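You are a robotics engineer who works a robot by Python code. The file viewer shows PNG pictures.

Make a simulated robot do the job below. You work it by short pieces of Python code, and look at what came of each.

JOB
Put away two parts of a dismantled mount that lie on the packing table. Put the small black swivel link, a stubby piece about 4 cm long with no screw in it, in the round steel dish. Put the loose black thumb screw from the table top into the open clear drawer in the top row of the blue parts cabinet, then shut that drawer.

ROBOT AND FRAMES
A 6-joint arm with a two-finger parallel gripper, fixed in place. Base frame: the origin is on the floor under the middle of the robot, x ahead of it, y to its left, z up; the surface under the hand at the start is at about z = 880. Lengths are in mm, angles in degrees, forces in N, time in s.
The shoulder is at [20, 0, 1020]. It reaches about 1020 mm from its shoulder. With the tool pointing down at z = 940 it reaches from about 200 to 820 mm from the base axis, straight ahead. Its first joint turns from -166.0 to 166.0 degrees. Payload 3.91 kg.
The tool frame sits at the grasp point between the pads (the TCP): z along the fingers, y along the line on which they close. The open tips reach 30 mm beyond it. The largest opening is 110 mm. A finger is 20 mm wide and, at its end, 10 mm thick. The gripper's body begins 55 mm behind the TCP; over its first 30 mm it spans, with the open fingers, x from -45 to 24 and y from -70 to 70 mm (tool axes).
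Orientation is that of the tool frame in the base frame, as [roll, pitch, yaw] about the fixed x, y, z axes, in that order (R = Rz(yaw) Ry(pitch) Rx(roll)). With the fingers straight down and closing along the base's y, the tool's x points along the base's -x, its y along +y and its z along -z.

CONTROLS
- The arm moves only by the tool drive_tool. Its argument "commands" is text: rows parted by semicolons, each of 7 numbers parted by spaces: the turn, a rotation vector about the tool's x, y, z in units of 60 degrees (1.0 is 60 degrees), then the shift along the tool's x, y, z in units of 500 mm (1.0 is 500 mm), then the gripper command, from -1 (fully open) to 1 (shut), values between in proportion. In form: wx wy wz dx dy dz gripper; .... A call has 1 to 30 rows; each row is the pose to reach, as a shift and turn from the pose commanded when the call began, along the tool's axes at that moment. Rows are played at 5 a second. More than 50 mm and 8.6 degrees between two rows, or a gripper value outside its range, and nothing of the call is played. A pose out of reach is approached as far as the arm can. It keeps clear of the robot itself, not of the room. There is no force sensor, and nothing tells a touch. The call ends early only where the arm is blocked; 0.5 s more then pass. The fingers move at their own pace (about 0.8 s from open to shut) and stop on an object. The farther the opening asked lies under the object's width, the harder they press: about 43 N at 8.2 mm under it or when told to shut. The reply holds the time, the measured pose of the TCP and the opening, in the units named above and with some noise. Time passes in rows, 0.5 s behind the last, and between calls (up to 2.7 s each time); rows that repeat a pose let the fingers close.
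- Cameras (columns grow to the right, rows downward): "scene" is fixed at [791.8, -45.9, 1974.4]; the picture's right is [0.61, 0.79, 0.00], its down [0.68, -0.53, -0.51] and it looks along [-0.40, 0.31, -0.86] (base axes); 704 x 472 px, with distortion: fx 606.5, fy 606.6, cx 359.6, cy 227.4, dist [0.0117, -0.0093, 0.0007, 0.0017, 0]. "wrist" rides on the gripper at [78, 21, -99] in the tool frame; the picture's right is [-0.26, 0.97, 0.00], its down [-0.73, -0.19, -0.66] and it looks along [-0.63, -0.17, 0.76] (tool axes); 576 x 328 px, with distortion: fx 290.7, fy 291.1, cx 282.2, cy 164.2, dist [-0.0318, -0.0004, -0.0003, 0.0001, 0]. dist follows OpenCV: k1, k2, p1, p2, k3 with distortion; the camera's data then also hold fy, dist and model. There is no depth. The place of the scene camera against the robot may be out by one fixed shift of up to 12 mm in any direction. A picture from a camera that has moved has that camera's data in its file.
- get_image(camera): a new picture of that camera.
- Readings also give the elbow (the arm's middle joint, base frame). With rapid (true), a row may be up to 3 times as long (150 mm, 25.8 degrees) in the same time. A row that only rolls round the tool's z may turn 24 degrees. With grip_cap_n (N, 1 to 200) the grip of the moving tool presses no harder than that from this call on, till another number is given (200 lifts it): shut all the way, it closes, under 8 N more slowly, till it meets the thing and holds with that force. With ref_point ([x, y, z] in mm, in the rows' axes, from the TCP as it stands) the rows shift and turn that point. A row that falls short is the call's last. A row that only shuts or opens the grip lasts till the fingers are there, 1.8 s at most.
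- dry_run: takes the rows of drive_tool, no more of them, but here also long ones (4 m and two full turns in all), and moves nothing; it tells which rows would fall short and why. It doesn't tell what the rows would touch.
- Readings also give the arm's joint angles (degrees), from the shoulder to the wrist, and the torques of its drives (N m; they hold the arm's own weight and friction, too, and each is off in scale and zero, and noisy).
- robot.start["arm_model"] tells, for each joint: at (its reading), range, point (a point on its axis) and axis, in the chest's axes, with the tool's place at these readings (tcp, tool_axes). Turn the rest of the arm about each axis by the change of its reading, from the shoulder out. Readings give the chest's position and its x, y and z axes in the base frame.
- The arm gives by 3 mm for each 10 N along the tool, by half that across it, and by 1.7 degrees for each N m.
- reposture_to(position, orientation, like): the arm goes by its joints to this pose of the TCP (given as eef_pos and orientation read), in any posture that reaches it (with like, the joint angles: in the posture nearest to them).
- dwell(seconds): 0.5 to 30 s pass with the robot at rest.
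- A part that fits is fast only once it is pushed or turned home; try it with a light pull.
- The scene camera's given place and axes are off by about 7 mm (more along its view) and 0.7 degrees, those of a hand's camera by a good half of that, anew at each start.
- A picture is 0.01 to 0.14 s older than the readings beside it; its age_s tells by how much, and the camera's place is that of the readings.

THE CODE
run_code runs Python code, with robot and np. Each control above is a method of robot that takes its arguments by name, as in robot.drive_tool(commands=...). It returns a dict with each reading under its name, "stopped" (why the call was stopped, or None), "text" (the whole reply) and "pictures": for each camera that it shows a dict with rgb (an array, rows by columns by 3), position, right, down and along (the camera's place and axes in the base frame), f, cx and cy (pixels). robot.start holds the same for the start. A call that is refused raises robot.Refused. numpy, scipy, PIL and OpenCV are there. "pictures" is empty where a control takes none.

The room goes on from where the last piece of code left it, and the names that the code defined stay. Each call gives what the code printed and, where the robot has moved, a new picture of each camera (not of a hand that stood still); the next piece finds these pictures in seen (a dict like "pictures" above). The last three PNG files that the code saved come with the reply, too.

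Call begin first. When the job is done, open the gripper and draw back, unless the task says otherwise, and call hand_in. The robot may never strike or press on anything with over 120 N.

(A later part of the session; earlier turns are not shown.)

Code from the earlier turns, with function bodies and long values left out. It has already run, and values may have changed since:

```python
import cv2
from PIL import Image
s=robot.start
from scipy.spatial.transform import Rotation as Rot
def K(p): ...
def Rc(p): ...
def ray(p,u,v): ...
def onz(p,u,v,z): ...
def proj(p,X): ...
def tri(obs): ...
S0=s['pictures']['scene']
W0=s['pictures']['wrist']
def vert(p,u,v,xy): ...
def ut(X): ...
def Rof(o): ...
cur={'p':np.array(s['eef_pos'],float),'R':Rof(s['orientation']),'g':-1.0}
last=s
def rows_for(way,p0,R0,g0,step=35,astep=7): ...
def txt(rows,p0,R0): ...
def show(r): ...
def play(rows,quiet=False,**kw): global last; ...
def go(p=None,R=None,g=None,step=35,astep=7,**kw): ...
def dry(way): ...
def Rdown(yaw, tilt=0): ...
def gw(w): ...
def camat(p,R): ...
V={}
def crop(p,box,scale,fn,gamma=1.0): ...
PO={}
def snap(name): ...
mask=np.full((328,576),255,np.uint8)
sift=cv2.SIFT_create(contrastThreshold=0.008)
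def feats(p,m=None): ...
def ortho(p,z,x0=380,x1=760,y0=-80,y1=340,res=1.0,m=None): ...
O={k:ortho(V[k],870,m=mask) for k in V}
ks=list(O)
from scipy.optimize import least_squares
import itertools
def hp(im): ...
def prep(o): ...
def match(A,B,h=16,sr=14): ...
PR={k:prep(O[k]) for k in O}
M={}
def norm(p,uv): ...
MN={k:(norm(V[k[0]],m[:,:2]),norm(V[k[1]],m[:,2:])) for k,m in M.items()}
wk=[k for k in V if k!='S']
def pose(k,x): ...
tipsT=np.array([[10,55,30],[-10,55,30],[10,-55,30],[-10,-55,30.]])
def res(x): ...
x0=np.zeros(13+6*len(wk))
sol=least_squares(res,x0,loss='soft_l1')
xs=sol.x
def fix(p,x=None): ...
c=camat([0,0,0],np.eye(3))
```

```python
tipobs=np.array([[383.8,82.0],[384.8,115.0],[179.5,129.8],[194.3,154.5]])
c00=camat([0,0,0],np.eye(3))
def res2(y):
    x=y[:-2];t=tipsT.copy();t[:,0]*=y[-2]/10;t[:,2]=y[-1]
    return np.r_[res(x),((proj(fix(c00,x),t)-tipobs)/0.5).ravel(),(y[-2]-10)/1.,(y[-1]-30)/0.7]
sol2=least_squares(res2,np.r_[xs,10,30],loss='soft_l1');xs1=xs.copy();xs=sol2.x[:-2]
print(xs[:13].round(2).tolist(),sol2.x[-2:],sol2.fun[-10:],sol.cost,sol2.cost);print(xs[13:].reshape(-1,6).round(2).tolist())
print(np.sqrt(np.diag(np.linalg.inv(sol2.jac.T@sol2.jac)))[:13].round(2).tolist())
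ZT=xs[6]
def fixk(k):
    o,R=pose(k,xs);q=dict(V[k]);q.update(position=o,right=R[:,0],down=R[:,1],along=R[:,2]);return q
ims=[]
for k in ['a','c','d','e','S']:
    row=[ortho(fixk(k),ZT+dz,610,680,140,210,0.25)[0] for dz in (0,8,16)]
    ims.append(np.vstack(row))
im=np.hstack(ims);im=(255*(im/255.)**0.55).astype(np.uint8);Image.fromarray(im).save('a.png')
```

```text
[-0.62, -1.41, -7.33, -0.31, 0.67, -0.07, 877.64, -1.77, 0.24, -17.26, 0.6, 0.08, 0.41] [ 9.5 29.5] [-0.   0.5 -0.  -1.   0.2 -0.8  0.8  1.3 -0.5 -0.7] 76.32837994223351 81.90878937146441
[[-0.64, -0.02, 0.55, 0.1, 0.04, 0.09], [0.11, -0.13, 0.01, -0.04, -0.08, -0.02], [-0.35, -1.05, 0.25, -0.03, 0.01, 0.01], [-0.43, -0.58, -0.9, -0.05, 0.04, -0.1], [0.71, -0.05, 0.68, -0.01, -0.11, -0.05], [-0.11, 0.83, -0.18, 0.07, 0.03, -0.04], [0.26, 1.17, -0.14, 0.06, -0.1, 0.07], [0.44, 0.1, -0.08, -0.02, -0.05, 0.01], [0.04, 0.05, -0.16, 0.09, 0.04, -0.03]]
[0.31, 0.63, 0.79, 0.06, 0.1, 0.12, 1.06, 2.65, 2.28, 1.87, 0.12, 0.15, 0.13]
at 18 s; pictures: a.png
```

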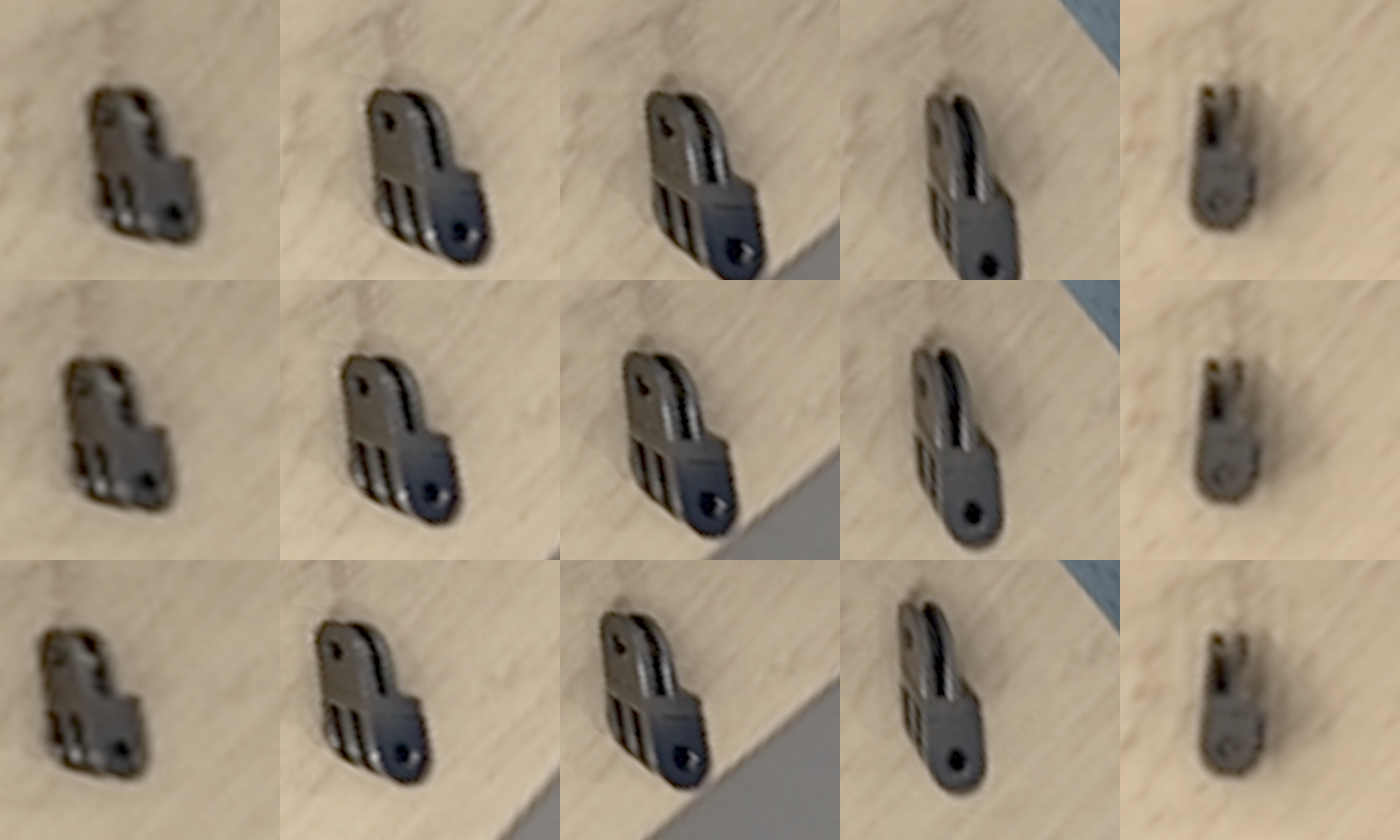

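```python
def unortho(k,z,px,py):
    return proj(fixk(k),[[610+px*.25,140+py*.25,z]])[0]
obs=[(fixk(k),*unortho(k,ZT+16,px,py)) for k,px,py in [('a',122,188),('c',122,193),('d',126,199),('e',117,201),('S',110,187)]]
print('top hole',tri(obs),tri(obs[:4]))
obs=[(fixk(k),*unortho(k,ZT+8,px,py)) for k,px,py in [('c',82,106),('d',83,106),('e',83,105)]]
print('side hole',tri(obs))
go([450,80,1100],Rdown(30),quiet=True)
go([480,80,1260],Rdown(46),quiet=True); snap('i')
go([540,140,1300],Rdown(46),quiet=True); snap('j')
go([560,260,1300],Rdown(20,-10)); snap('k')
crop(V['i'],(0,0,576,328),2,'a.png');crop(V['j'],(0,0,576,328),2,'b.png');crop(V['k'],(0,0,576,328),2,'c.png')
```

```text
top hole (array([637.6, 186.1, 897.4]), [0.4, 0.4, 0.6, 0.4, 0.4]) (array([636.8, 185.5, 898.3]), [0.2, 0.4, 0.6, 0.1])
side hole (array([631. , 166.8, 885.1]), [0.1, 0.1, 0.0])
!! 63.05497601299994 time_s: 23.7
eef_pos: [549.7, 197.8, 1299.0]
orientation: [179.5, -4.5, -147.0]
width: 110.1
joint angles: [-20.7, 31.8, 0.0, 37.9, -0.6, 114.9, -12.5]
joint torques: [0.38, -23.44, -0.51, -9.55, -0.09, 0.06, 0.02]
elbow: [204.0, 69.8, 1392.9]
out of reach, approached as far as the arm can: row 3 (row 3: joint 5 at its end (1 is at the shoulder); short by 31.0 mm and 7.0 degrees)
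joints allow a turn about the tool's z of: [180.0, -160.0]
chest position: [-1.6, -0.5, 1020.0]
chest axes: [[1.0, 0.0, 0.0], [0.0, 1.0, 0.0], [0.0, 0.0, 1.0]]
at 24 s; pictures: scene, wrist, a.png, b.png, c.png
```

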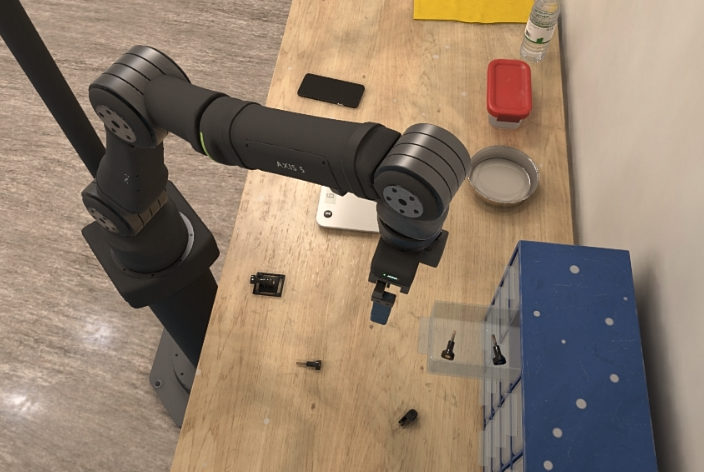

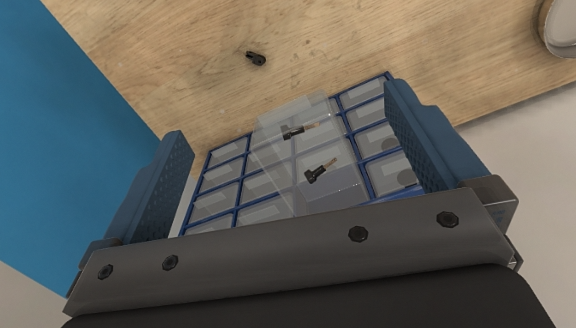

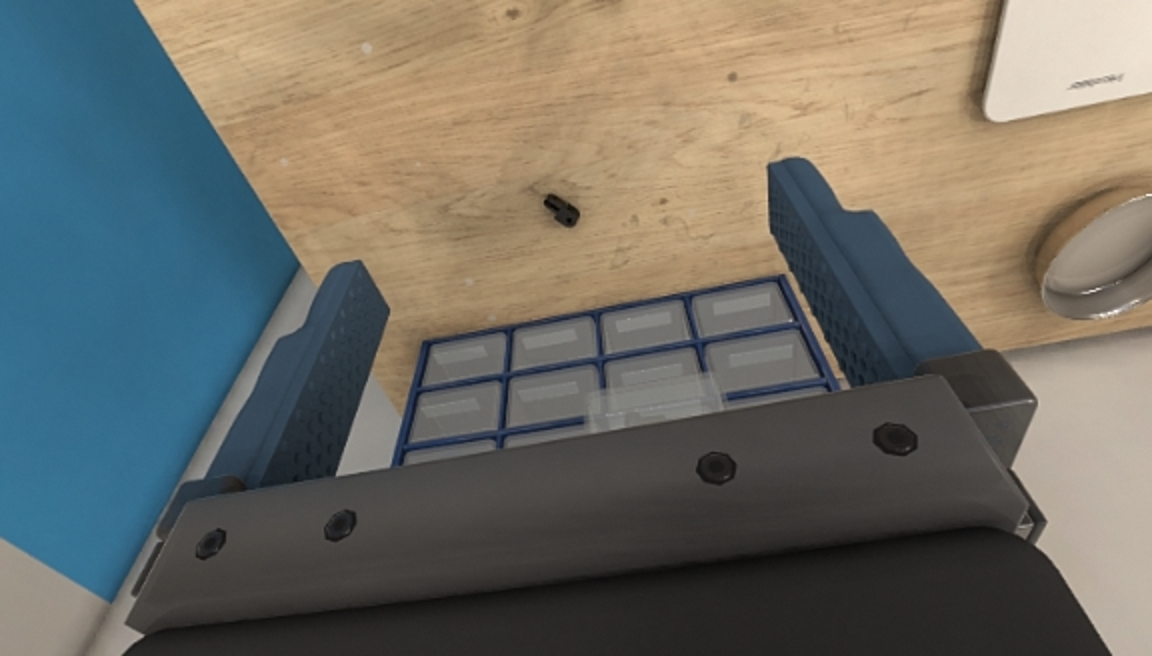

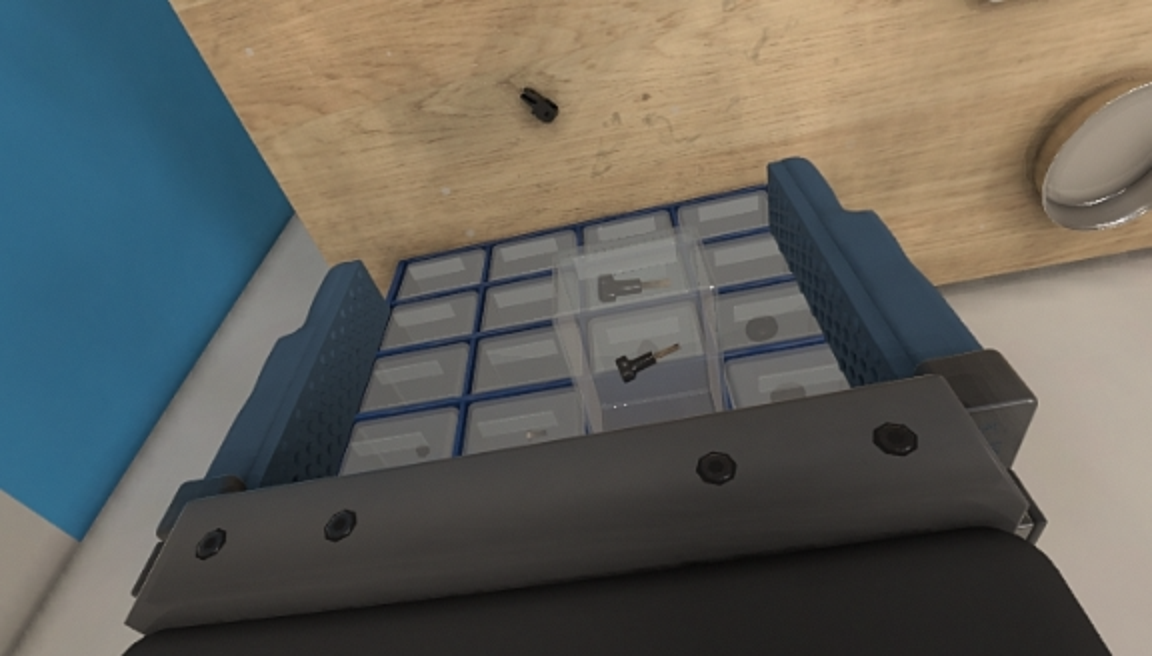

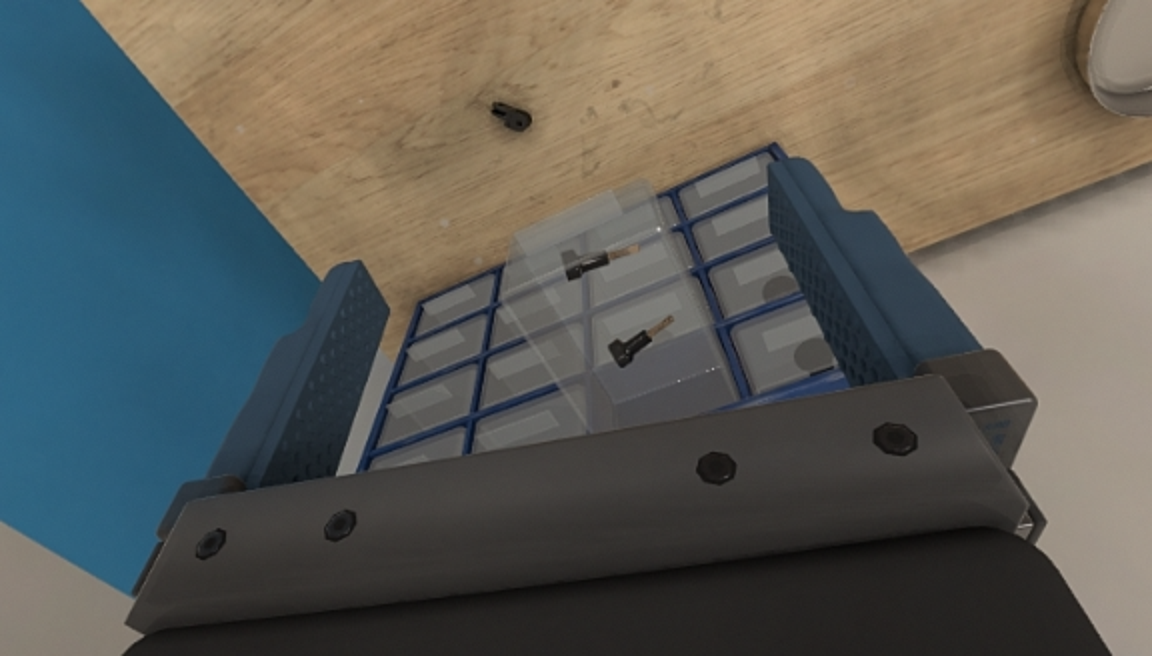

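```python
S=fixk('S');Vi,Vj,Vk=[fix(V[k]) for k in 'ijk']
h=lambda u,v:((u+.5)/2-.5,(v+.5)/2-.5)
fL=tri([(S,484.5,319),(fixk('0'),496,46),(Vi,*h(784,274)),(Vk,*h(777,143))]);print('footL',fL)
fR=tri([(fixk('0'),366,171.5),(Vi,*h(423,341)),(Vj,*h(399,261)),(Vk,*h(417,301))]);print('footR',fR)
fL2=onz(Vi,*h(784,274),ZT);fR2=onz(Vi,*h(423,341),ZT);print(fL2,fR2,onz(S,484.5,319,ZT),onz(S,484,470,ZT))
foot=fL[0].copy();T=fR[0]-fL[0];T[2]=0;T/=np.linalg.norm(T);U=np.array([-T[1],T[0],0]);print(T.round(3).tolist(),np.degrees(np.arctan2(U[1],U[0])))
print('top',vert(S,520,241,foot[:2]))
for n,o in dict(dFL=[(S,435.5,300.5),(Vj,*h(714,289)),(Vk,*h(662,231))],dFR=[(S,428.5,372),(Vj,*h(553,318)),(Vk,*h(499,305))],
   sc1=[(S,447.5,355),(Vj,*h(606,288)),(Vk,*h(573,266))],sc2=[(S,499,360.5),(Vj,*h(626,368)),(Vk,*h(620,353))]).items():
    X,e=tri(o);print(n,X,e,ut(X))
crop(S0,(410,280,540,400),8,'a.png');crop(V['k'],(230,70,400,230),6,'b.png',0.8);crop(S0,(455,130,555,220),8,'c.png')
```

```text
footL (array([585.3, 416.5, 877. ]), [2.7, 1.9, 1.0, 2.8])
footR (array([863.3, 133.9, 882.2]), [1.7, 1.4, 0.8, 0.5])
[584.2 415.  877.6] [866.2 133.7 877.6] [586.6 413.5 877.6] [779.3 223.4 877.6]
[0.701, -0.713, 0.0] 44.530233296310115
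top (array([ 585.6,  416.6, 1172.1]), np.float64(0.29765642201123615))
dFL [ 578.1  256.9 1165.8] [0.7, 0.9, 1.3] [-117.1  108.7 1165.8]
dFR [ 646.7  193.3 1155.8] [10.4, 6.2, 4.8] [-112.7  202.1 1155.8]
sc1 [ 638.1  233.9 1113.4] [1.3, 0.6, 1.5] [ -90.4  167.2 1113.4]
sc2 [ 689.4  285.2 1114.3] [0.6, 0.1, 0.6] [ -17.8  166.6 1114.3]
at 24 s; pictures: a.png, b.png, c.png
```

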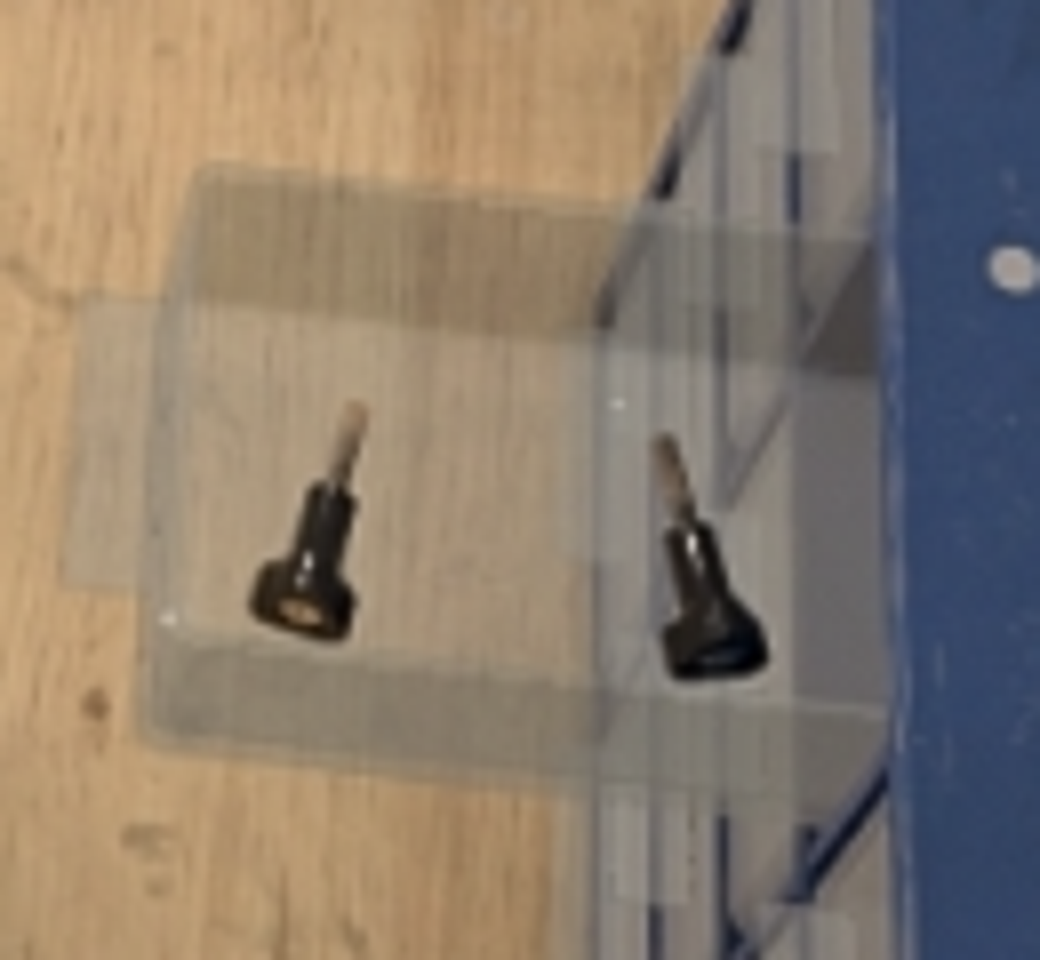

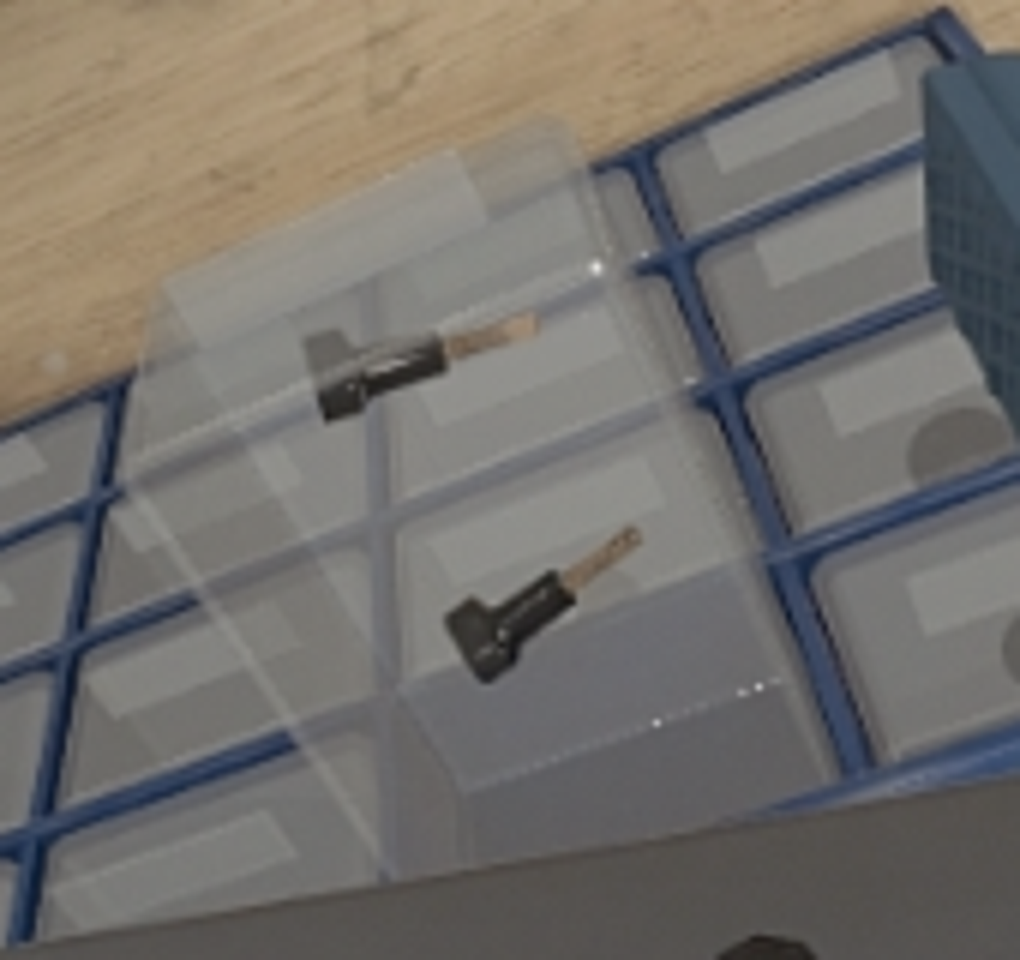

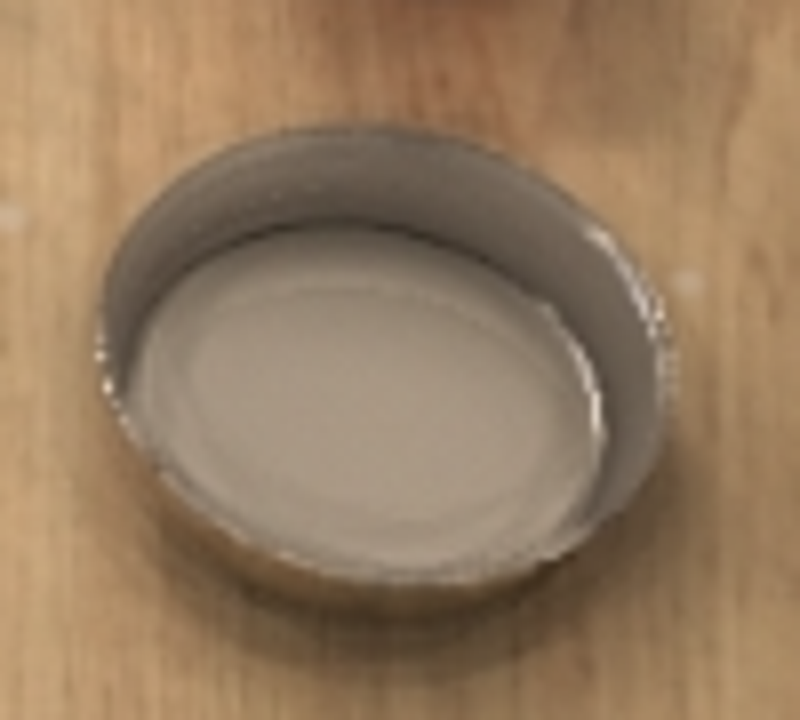

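```python
cs=lambda x,y:(410+(x+.5)/8-.5,280+(y+.5)/8-.5)
ck=lambda x,y:(230+(x+.5)/6-.5,70+(y+.5)/6-.5)
for n,o in dict(handleL=[(S,*cs(82,295)),(Vk,*ck(455,148))],handleR=[(S,*cs(62,588)),(Vk,*ck(162,280))],topR=[(S,*cs(145,640)),(Vk,*ck(112,470))],topL=[(S,*cs(200,165)),(Vk,*ck(612,255))],botL=[(S,*cs(160,305)),(Vk,*ck(560,112))],botR=[(S,*cs(145,745)),(Vk,*ck(160,290))]).items():
    X,e=tri(o);print(n,X,e,ut(X))
def xyz(u,t,z): X=foot+u*U+t*T; X[2]=z; return X
print('topR by z',ut(onz(S,*cs(145,745),1166)),ut(onz(Vk,*ck(112,470),1166)))
cd=lambda x,y:(455+(x+.5)/8-.5,130+(y+.5)/8-.5)
rim=[(103,330),(140,220),(240,145),(360,125),(480,155),(590,230),(670,360),(640,480),(550,558),(420,583),(280,555),(160,470)]
bot=[(135,370),(200,262),(340,222),(460,248),(560,315),(603,420)]
def circ(P):
    A=np.c_[2*P[:,:2],np.ones(len(P))];c=np.linalg.lstsq(A,(P[:,:2]**2).sum(1),rcond=None)[0];return c[:2],np.sqrt(c[2]+c[:2]@c[:2])
for z in (905,915,925): print(z,circ(np.array([onz(S,*cd(*q),z) for q in rim])))
print('bot',circ(np.array([onz(S,*cd(*q),ZT+3) for q in bot])))
am=s['arm_model'];chest=np.array([0,0,1020.])
def fk(q):
    Rr=np.eye(3);t=np.zeros(3);pts=[];ax=[]
    for i in range(7):
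        p=np.array(am['point'][i]);a=np.array(am['axis'][i],float)
        pts.append(Rr@p+t+chest);ax.append(Rr@a)
        if not a.any(): continue
        Ri=Rot.from_rotvec(np.radians(q[i]-am['at'][i])*a/np.linalg.norm(a)).as_matrix()
        t=t+Rr@(p-Ri@p);Rr=Rr@Ri
    return Rr@np.array(am['tcp'])+t+chest,Rr@np.array(am['tool_axes']).T,pts,ax
def ik(p,R,q0):
    idx=[0,1,3,4,5,6]
    def f(x):
        q=np.zeros(7);q[idx]=x;a,b,_,_=fk(q);return np.r_[a-p,100*Rot.from_matrix(R.T@b).as_rotvec()]
    r=least_squares(f,np.array(q0)[idx]);q=np.zeros(7);q[idx]=r.x;return q
def boxd(X,lo,hi):
    v=ut(X);return np.linalg.norm(np.maximum(0,np.maximum(np.array(lo)-v,v-np.array(hi))))
DR=([-135,105,1100],[0,205,1168]);CB=([-15,0,870],[160,400,1173])
def clear(p,R):
    q=ik(np.array(p,float),R,last['joint angles']);_,_,pts,ax=fk(q)
    fore=[pts[4]+a*(pts[5]-pts[4]) for a in np.linspace(0,1,12)]
    tool=[p-a*R[:,2] for a in np.linspace(60,205,8)]
    wr=[pts[5]+a*ax[5] for a in (-45,0,45)]
    print('q',q,'wrist',pts[5],[ [round(min(boxd(X,*B) for X in L)) for L in (fore,tool,wr)] for B in (DR,CB)])
for tilt in (20,25,30,35):
    R=Rdown(90,tilt);tip=np.array([637.5,186,ZT+7]);clear(tip-30*R[:,2],R)
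```

```text
handleL [ 575.7  232.7 1140. ] [1.1, 1.1] [-135.8  124.2 1140. ]
handleR [ 614.6  193.9 1139.1] [0.9, 0.9] [-135.2  179.2 1139.1]
topR [ 636.2  192.2 1166.9] [2.3, 2.3] [-121.   195.6 1166.9]
topL [ 575.8  257.7 1162.6] [0.9, 0.9] [-118.1  106.5 1162.6]
botL [ 576.7  255.7 1103.5] [1.5, 1.5] [-118.9  108.5 1103.5]
botR [ 637.4  197.2 1100.2] [0.4, 0.4] [-116.6  192.8 1100.2]
topR by z [-121.7  214.6 1166. ] [-118.3  195.  1166. ]
905 (array([376.4, 665.3]), np.float64(74.61559989353754))
915 (array([380.4, 658.6]), np.float64(73.90641858628123))
925 (array([384.3, 651.8]), np.float64(73.19723727902335))
bot (array([378.1, 664.7]), np.float64(63.183162844205036))
q [ -9.7  47.7   0.   71.1  23.   59.7 -91.7] wrist [ 637.5  105.7 1105.5] [[70, 65, 28], [166, 131, 135]]
q [ -8.   48.    0.   72.   29.   59.8 -96.8] wrist [ 637.6   86.7 1097.7] [[89, 82, 49], [179, 136, 147]]
q [  -6.3   48.5    0.    72.7   34.9   60.3 -101.8] wrist [ 637.6   68.6 1088.2] [[108, 99, 70], [192, 141, 158]]
q [  -4.7   49.2    0.    73.3   40.7   61.3 -106.6] wrist [ 637.6   51.3 1077.2] [[127, 116, 91], [204, 146, 170]]
at 24 s; pictures: none, as the robot has not moved
```

```python
RL=Rdown(90,32);tipL=np.array([637.5,186,ZT+7.5]);pL=tipL-30*RL[:,2];print(pL)
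way=[([480,80,1270],Rdown(46),-1),([500,30,1080],Rdown(70,10),gw(55)),([600,50,1010],RL,gw(55)),(pL-70*RL[:,2],RL,gw(55))]
dry(way+[(pL,RL,gw(55))])
for p,R,g in way: clear(np.array(p,float),R)
go(*way[0])
```

```text
[637.5 170.1 910.6]
every row is in reach
q [ -9.9  13.4   0.   66.7  -0.   99.9 -36.1] wrist [ 480.1   80.  1475. ] [[354, 239, 342], [423, 335, 405]]
q [  0.4  17.2   0.   90.3  10.1  69.5 -73.7] wrist [ 487.9   -3.4 1281.9] [[257, 207, 230], [366, 326, 337]]
q [   5.8   37.1    0.    76.8   33.5   72.9 -107.8] wrist [ 600.1  -58.6 1183.9] [[237, 166, 203], [308, 254, 274]]
q [  -2.3   44.     0.    71.6   35.    67.4 -102.4] wrist [ 637.6   24.4 1143.8] [[151, 105, 115], [223, 169, 190]]
t 25.4 pos [480.2, 80.8, 1271.8] ori [179.8, -0.3, -133.7] w 110.1 stopped None 
 q [-10.0, 13.6, 0.0, 66.3, 0.0, 100.4, -36.2] tau [-0.31, -15.96, -0.6, -10.02, -0.02, -0.04, 0.04] elbow [89.2, 10.3, 1436.2]
at 25 s; pictures: scene, wrist
```

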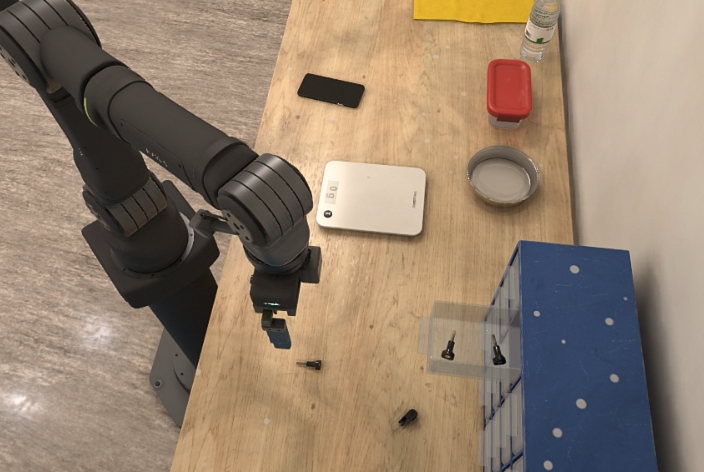

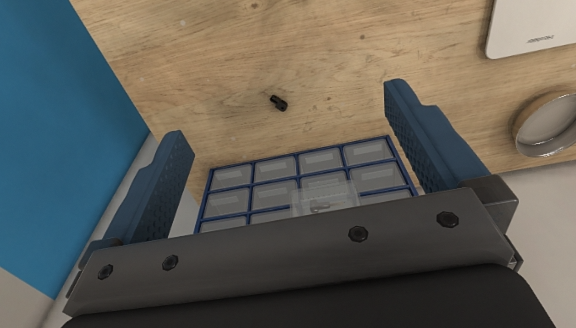

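```python
for w in way[1:]: go(*w,step=30,astep=6)
snap('l')
def overlay(p,pts,fn,box=(120,40,440,240),sc=4,gamma=0.7):
    q=fix(p);a=(255*(p['rgb']/255.)**gamma).astype(np.uint8)
    im=np.array(Image.fromarray(a).crop(box).resize(((box[2]-box[0])*sc,(box[3]-box[1])*sc),Image.BICUBIC))
    for (u,v) in proj(q,pts):
        cv2.circle(im,(int((u-box[0]+.5)*sc),int((v-box[1]+.5)*sc)),3,(255,0,0),-1)
    Image.fromarray(im).save(fn)
def tips(p,R,w): return [p+R@np.array([x,y*w/2,29.5]) for x in(-9.5,9.5) for y in(-1,1)]
overlay(V['l'],tips(pL,RL,55)+tips(pL,RL,15)+tips(cur['p'],cur['R'],last['width'])+[[637.3,185.8,897.5],[631,166.8,885.1]],'a.png',box=(120,0,440,200))
```

```text
t 27.2 pos [501.0, 28.6, 1081.1] ori [179.7, 9.9, -110.1] w 55.3 stopped None 
 q [0.5, 17.3, 0.0, 90.0, 9.9, 70.0, -73.6] tau [-0.7, -17.13, -0.39, -9.61, 0.08, 0.06, 0.07] elbow [115.6, -1.2, 1427.8]
t 28.8 pos [599.3, 48.6, 1010.0] ori [179.8, 32.0, -89.8] w 55.3 stopped None 
 q [5.9, 37.2, 0.0, 76.7, 33.5, 73.2, -107.9] tau [-0.05, -24.17, -0.35, -8.74, 0.56, 0.14, 0.01] elbow [248.5, -23.1, 1372.1]
t 30.1 pos [637.2, 133.3, 971.1] ori [179.6, 32.0, -89.9] w 55.3 stopped None 
 q [-2.2, 44.0, 0.0, 71.5, 34.9, 67.8, -102.3] tau [0.25, -27.49, -0.52, -8.61, 0.58, 0.05, 0.0] elbow [289.0, 10.7, 1341.1]
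at 31 s; pictures: scene, wrist, a.png
```

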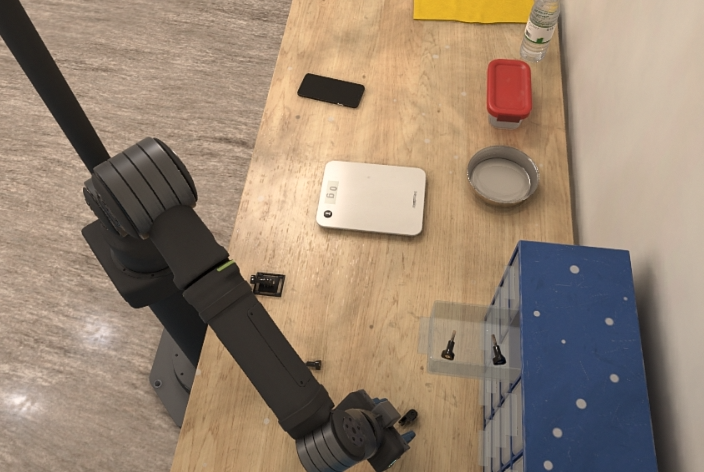

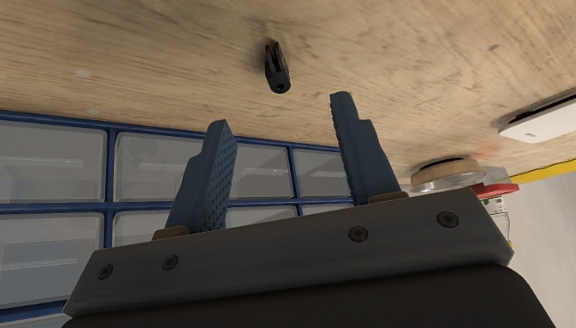

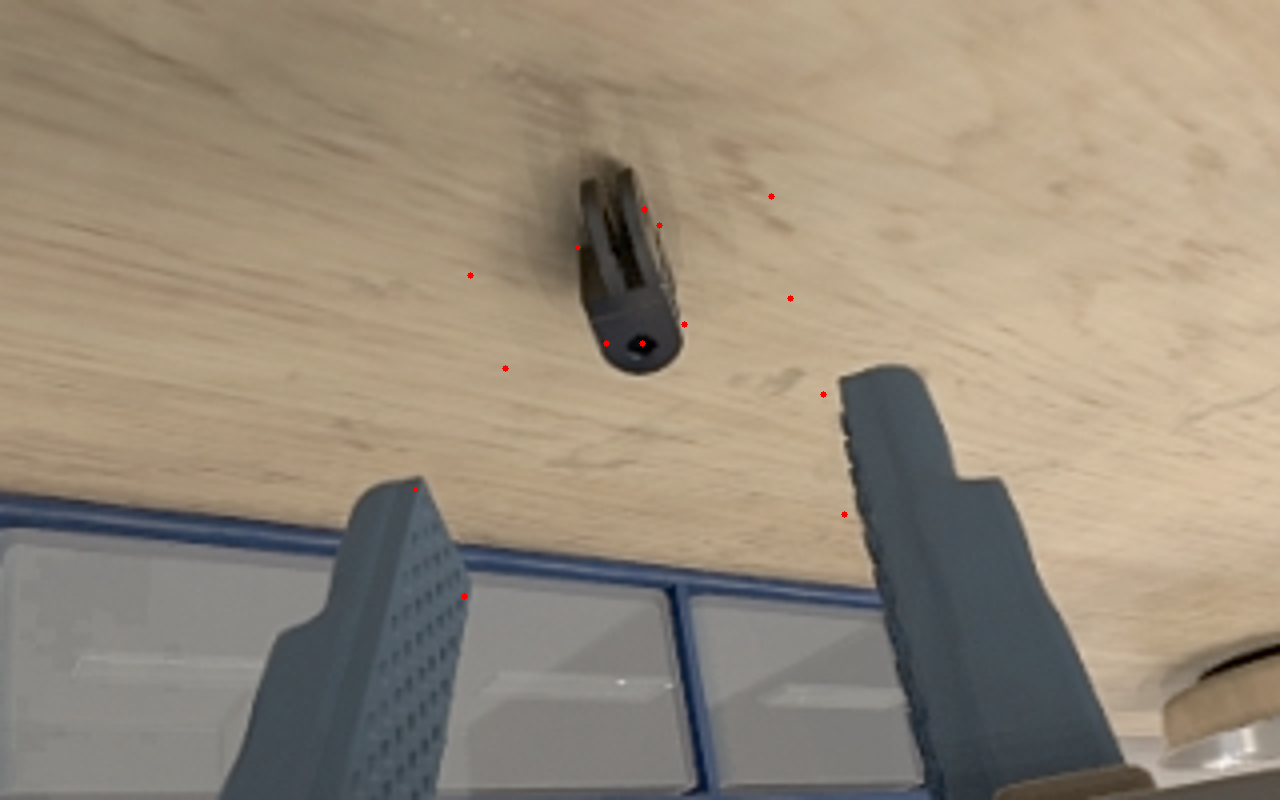

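```python
RL=Rdown(87,32);tipL=np.array([637.3,185.5,ZT+7.5]);pL=tipL-30*RL[:,2]
go(pL-30*RL[:,2],RL,gw(45),step=15)
go(pL-8*RL[:,2],RL,step=8)
snap('m')
overlay(V['m'],tips(pL,RL,45)+[[637.3,185.8,897.5],[631,166.8,885.1]],'a.png',box=(160,40,420,220),sc=5)
```

```text
t 31.7 pos [637.1, 153.5, 935.3] ori [179.7, 32.2, -93.2] w 45.7 stopped None 
 q [-4.2, 45.7, 0.0, 74.2, 36.8, 61.6, -101.2] tau [0.21, -27.42, -0.5, -8.47, 0.57, 0.16, 0.01] elbow [300.8, 20.9, 1335.7]
t 32.6 pos [634.8, 165.1, 917.7] ori [179.7, 32.0, -93.2] w 45.7 stopped None 
 q [-5.2, 47.4, 0.0, 74.3, 37.6, 59.6, -101.5] tau [-0.18, -27.43, -0.71, -8.47, 0.58, 0.13, -0.06] elbow [307.7, 23.5, 1324.4]
at 33 s; pictures: scene, wrist, a.png
```

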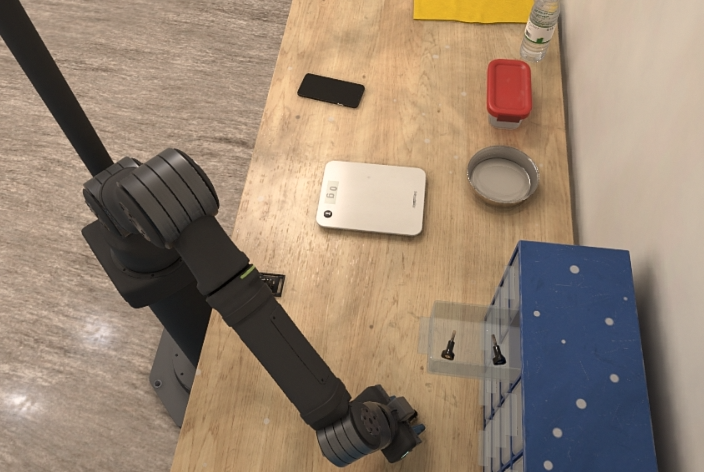

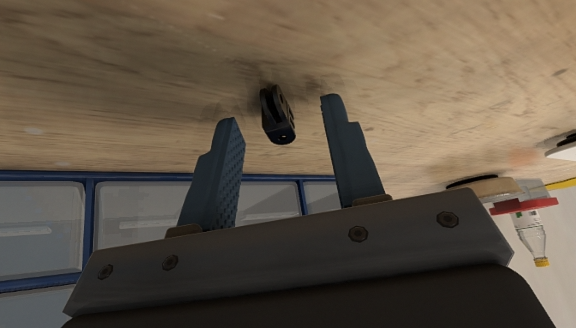

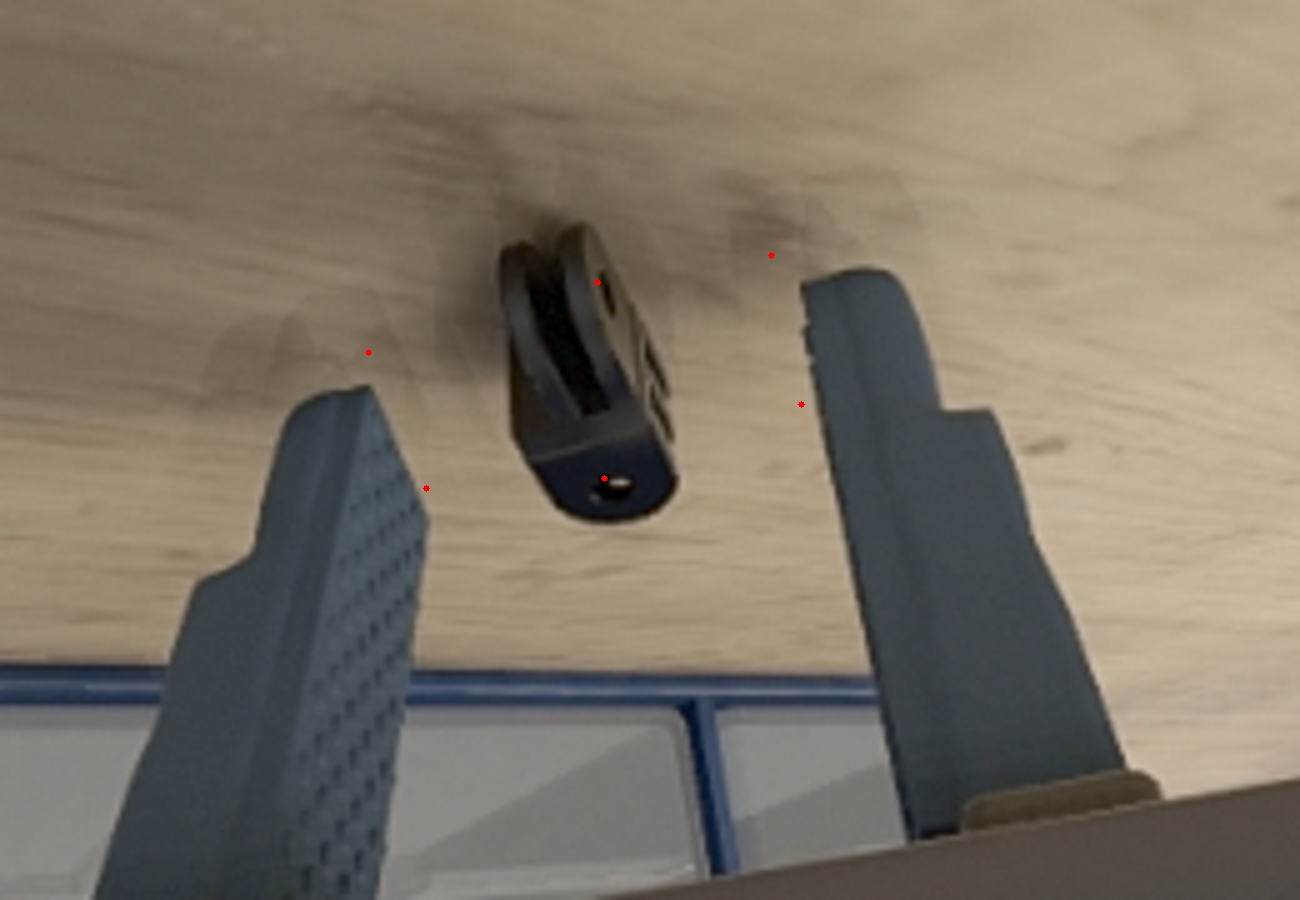

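```python
go(pL+np.array([0.5,0,0]),RL,step=4)
snap('n')
def grip(g,n=1,**kw): return play([(cur['p'],cur['R'],g)]*n,**kw)
grip(1,6,grip_cap_n=20)
snap('o')
crop(V['n'],(160,40,420,220),4,'a.png',0.7);crop(V['o'],(160,40,420,220),4,'b.png',0.7)
```

```text
t 34.1 pos [635.4, 169.4, 911.2] ori [179.7, 32.2, -93.1] w 45.4 stopped None 
 q [-5.6, 48.0, 0.0, 74.4, 37.9, 58.9, -101.8] tau [-0.69, -25.9, -0.52, -7.32, 0.35, -0.16, 0.06] elbow [308.8, 27.3, 1323.5]
t 37.8 pos [635.3, 169.5, 911.1] ori [-179.9, 31.9, -93.1] w 14.8 stopped None 
 q [-5.6, 47.9, 0.0, 74.5, 37.9, 58.5, -101.9] tau [0.0, -25.16, -0.41, -7.04, 0.18, 0.09, 0.03] elbow [310.5, 29.4, 1324.1]
at 38 s; pictures: scene, wrist, a.png, b.png
```

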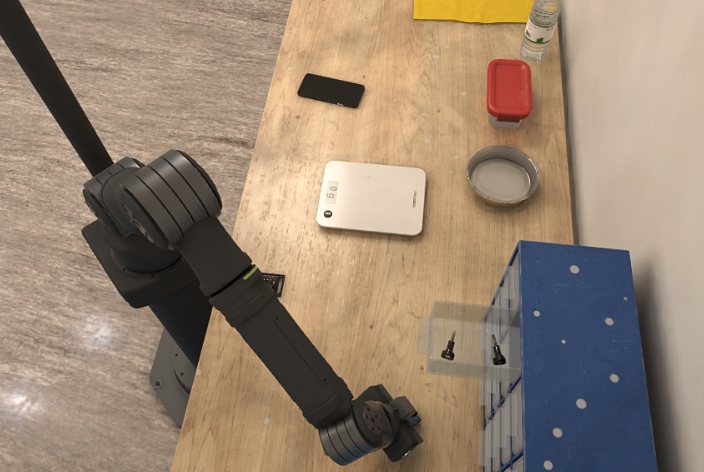

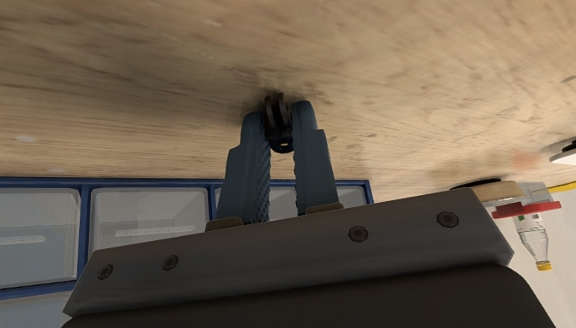

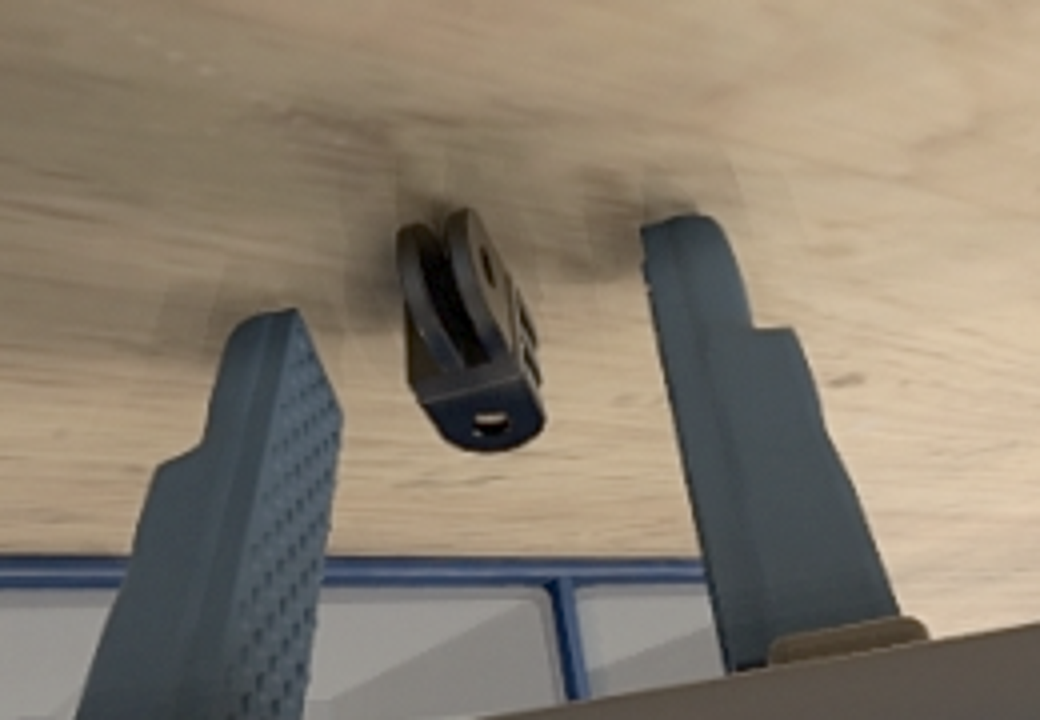

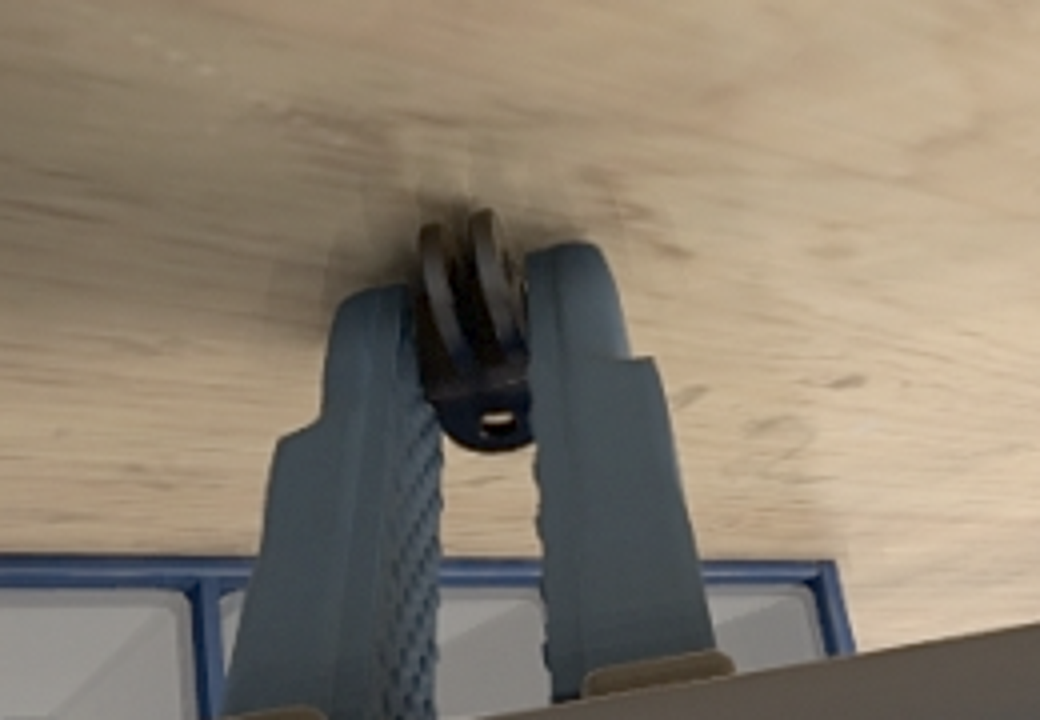

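```python
ZT=880.
go(cur['p']+np.array([0,-5,15]),step=8,quiet=True)
go(pL-70*RL[:,2],step=20,quiet=True)
go([560,50,1010],Rdown(80,28),step=25)
snap('p');crop(V['p'],(160,40,420,220),4,'a.png',0.7)
dishc=np.array([378,663.5])
RD=Rdown(60,15)
way=[([440,120,1040],Rdown(60,15),1),([320,330,1050],RD,1),([330,540,1030],RD,1),([368,646,990],RD,1),([372,654,920],RD,1)]
dry(way)
for p,R,g in way: clear(np.array(p,float),R)
```

```text
t 41.5 pos [558.7, 49.4, 1011.0] ori [179.8, 28.0, -100.1] w 14.8 stopped None 
 q [4.9, 29.7, 0.0, 87.3, 31.3, 64.3, -99.1] tau [-0.64, -20.76, -0.62, -8.94, 0.38, 0.21, 0.05] elbow [202.6, -16.9, 1397.8]
every row is in reach
q [-10.7  11.3   0.  104.3  13.8  55.3 -56.3] wrist [ 413.5   74.1 1238. ] [[238, 191, 215], [354, 311, 328]]
q [-46.1   9.8   0.  104.4   4.6  51.4 -16.3] wrist [ 293.5  284.1 1248. ] [[283, 260, 250], [315, 277, 302]]
q [-60.2  32.8   0.   76.6  -0.   55.6   0.2] wrist [ 303.5  494.  1228. ] [[358, 361, 320], [290, 280, 247]]
q [-61.8  49.6   0.   54.6  -0.5  60.8   2. ] wrist [ 341.5  600.  1188. ] [[368, 407, 364], [299, 304, 260]]
q [-61.8  54.8   0.   55.8  -0.6  54.4   2.1] wrist [ 345.5  608.  1118. ] [[363, 410, 367], [297, 306, 262]]
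at 42 s; pictures: scene, wrist, a.png
```

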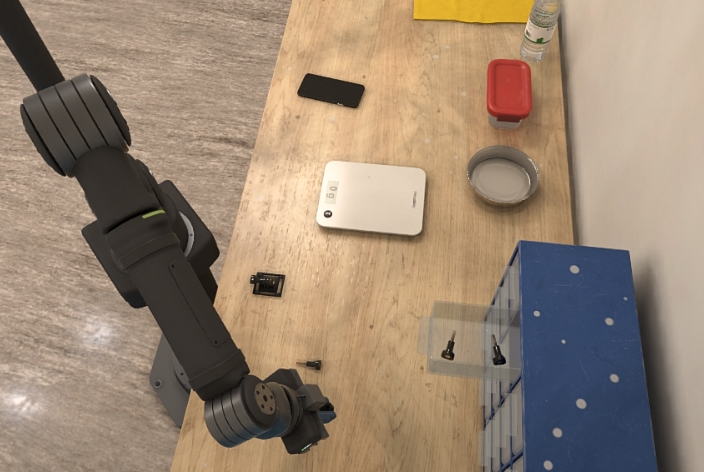

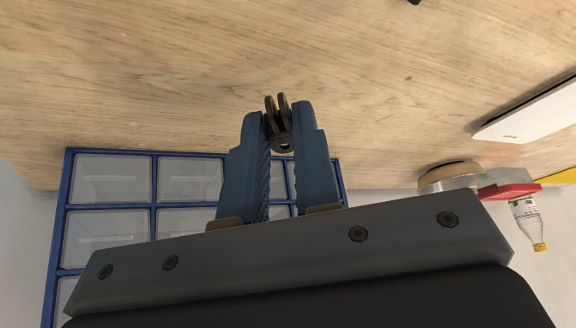

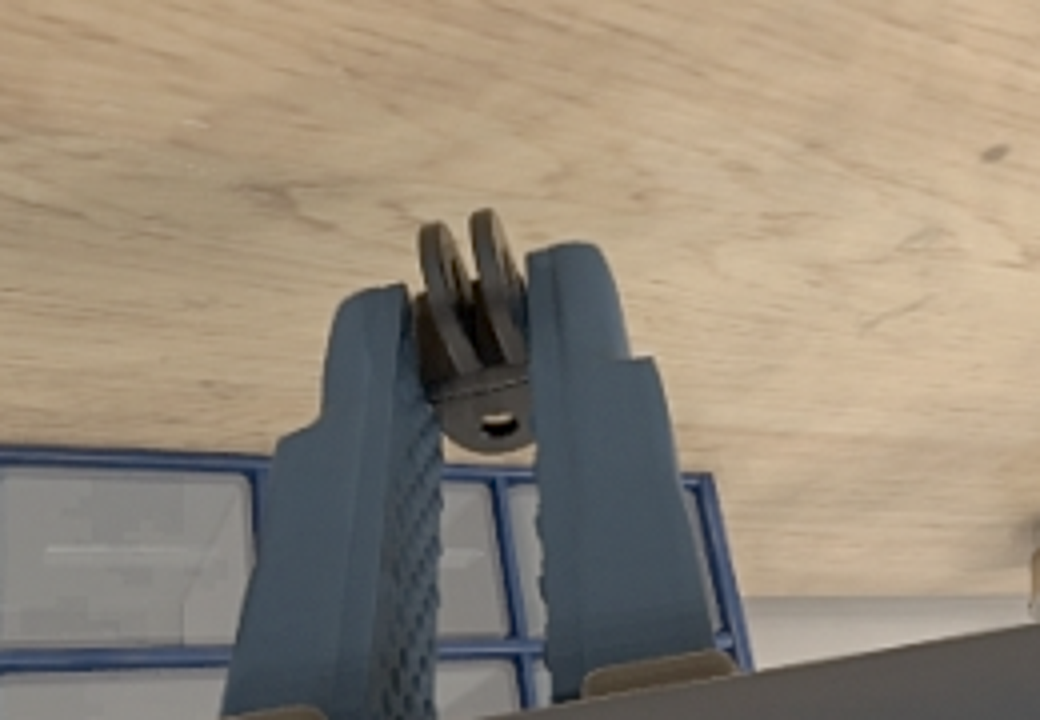

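```python
RD=Rdown(60,28)
way=[([440,120,1030],Rdown(60,20),1),([330,330,1030],Rdown(60,10),1),([330,540,1030],Rdown(60,0),1)]
play(rows_for(way,cur['p'],cur['R'],1,step=30,astep=5)); snap('q')
go([355,620,1000],Rdown(60,10),step=25); snap('r')
crop(V['q'],(0,0,576,328),2,'a.png');crop(V['r'],(0,0,576,328),2,'b.png')
```

```text
t 46.4 pos [328.1, 539.7, 1029.2] ori [180.0, -0.1, -119.9] w 14.8 stopped None 
 q [-60.3, 39.2, 0.0, 65.3, 0.0, 75.6, 0.1] tau [0.57, -26.33, -0.61, -9.42, 0.05, 0.09, -0.03] elbow [137.8, 210.0, 1364.5]
t 48.2 pos [353.1, 620.4, 1000.7] ori [179.8, 10.0, -119.9] w 14.8 stopped None 
 q [-61.8, 47.2, 0.0, 56.6, -0.2, 66.3, 1.7] tau [0.06, -29.67, -0.62, -9.75, 0.04, -0.15, -0.03] elbow [157.5, 256.0, 1324.5]
at 49 s; pictures: scene, wrist, a.png, b.png
```

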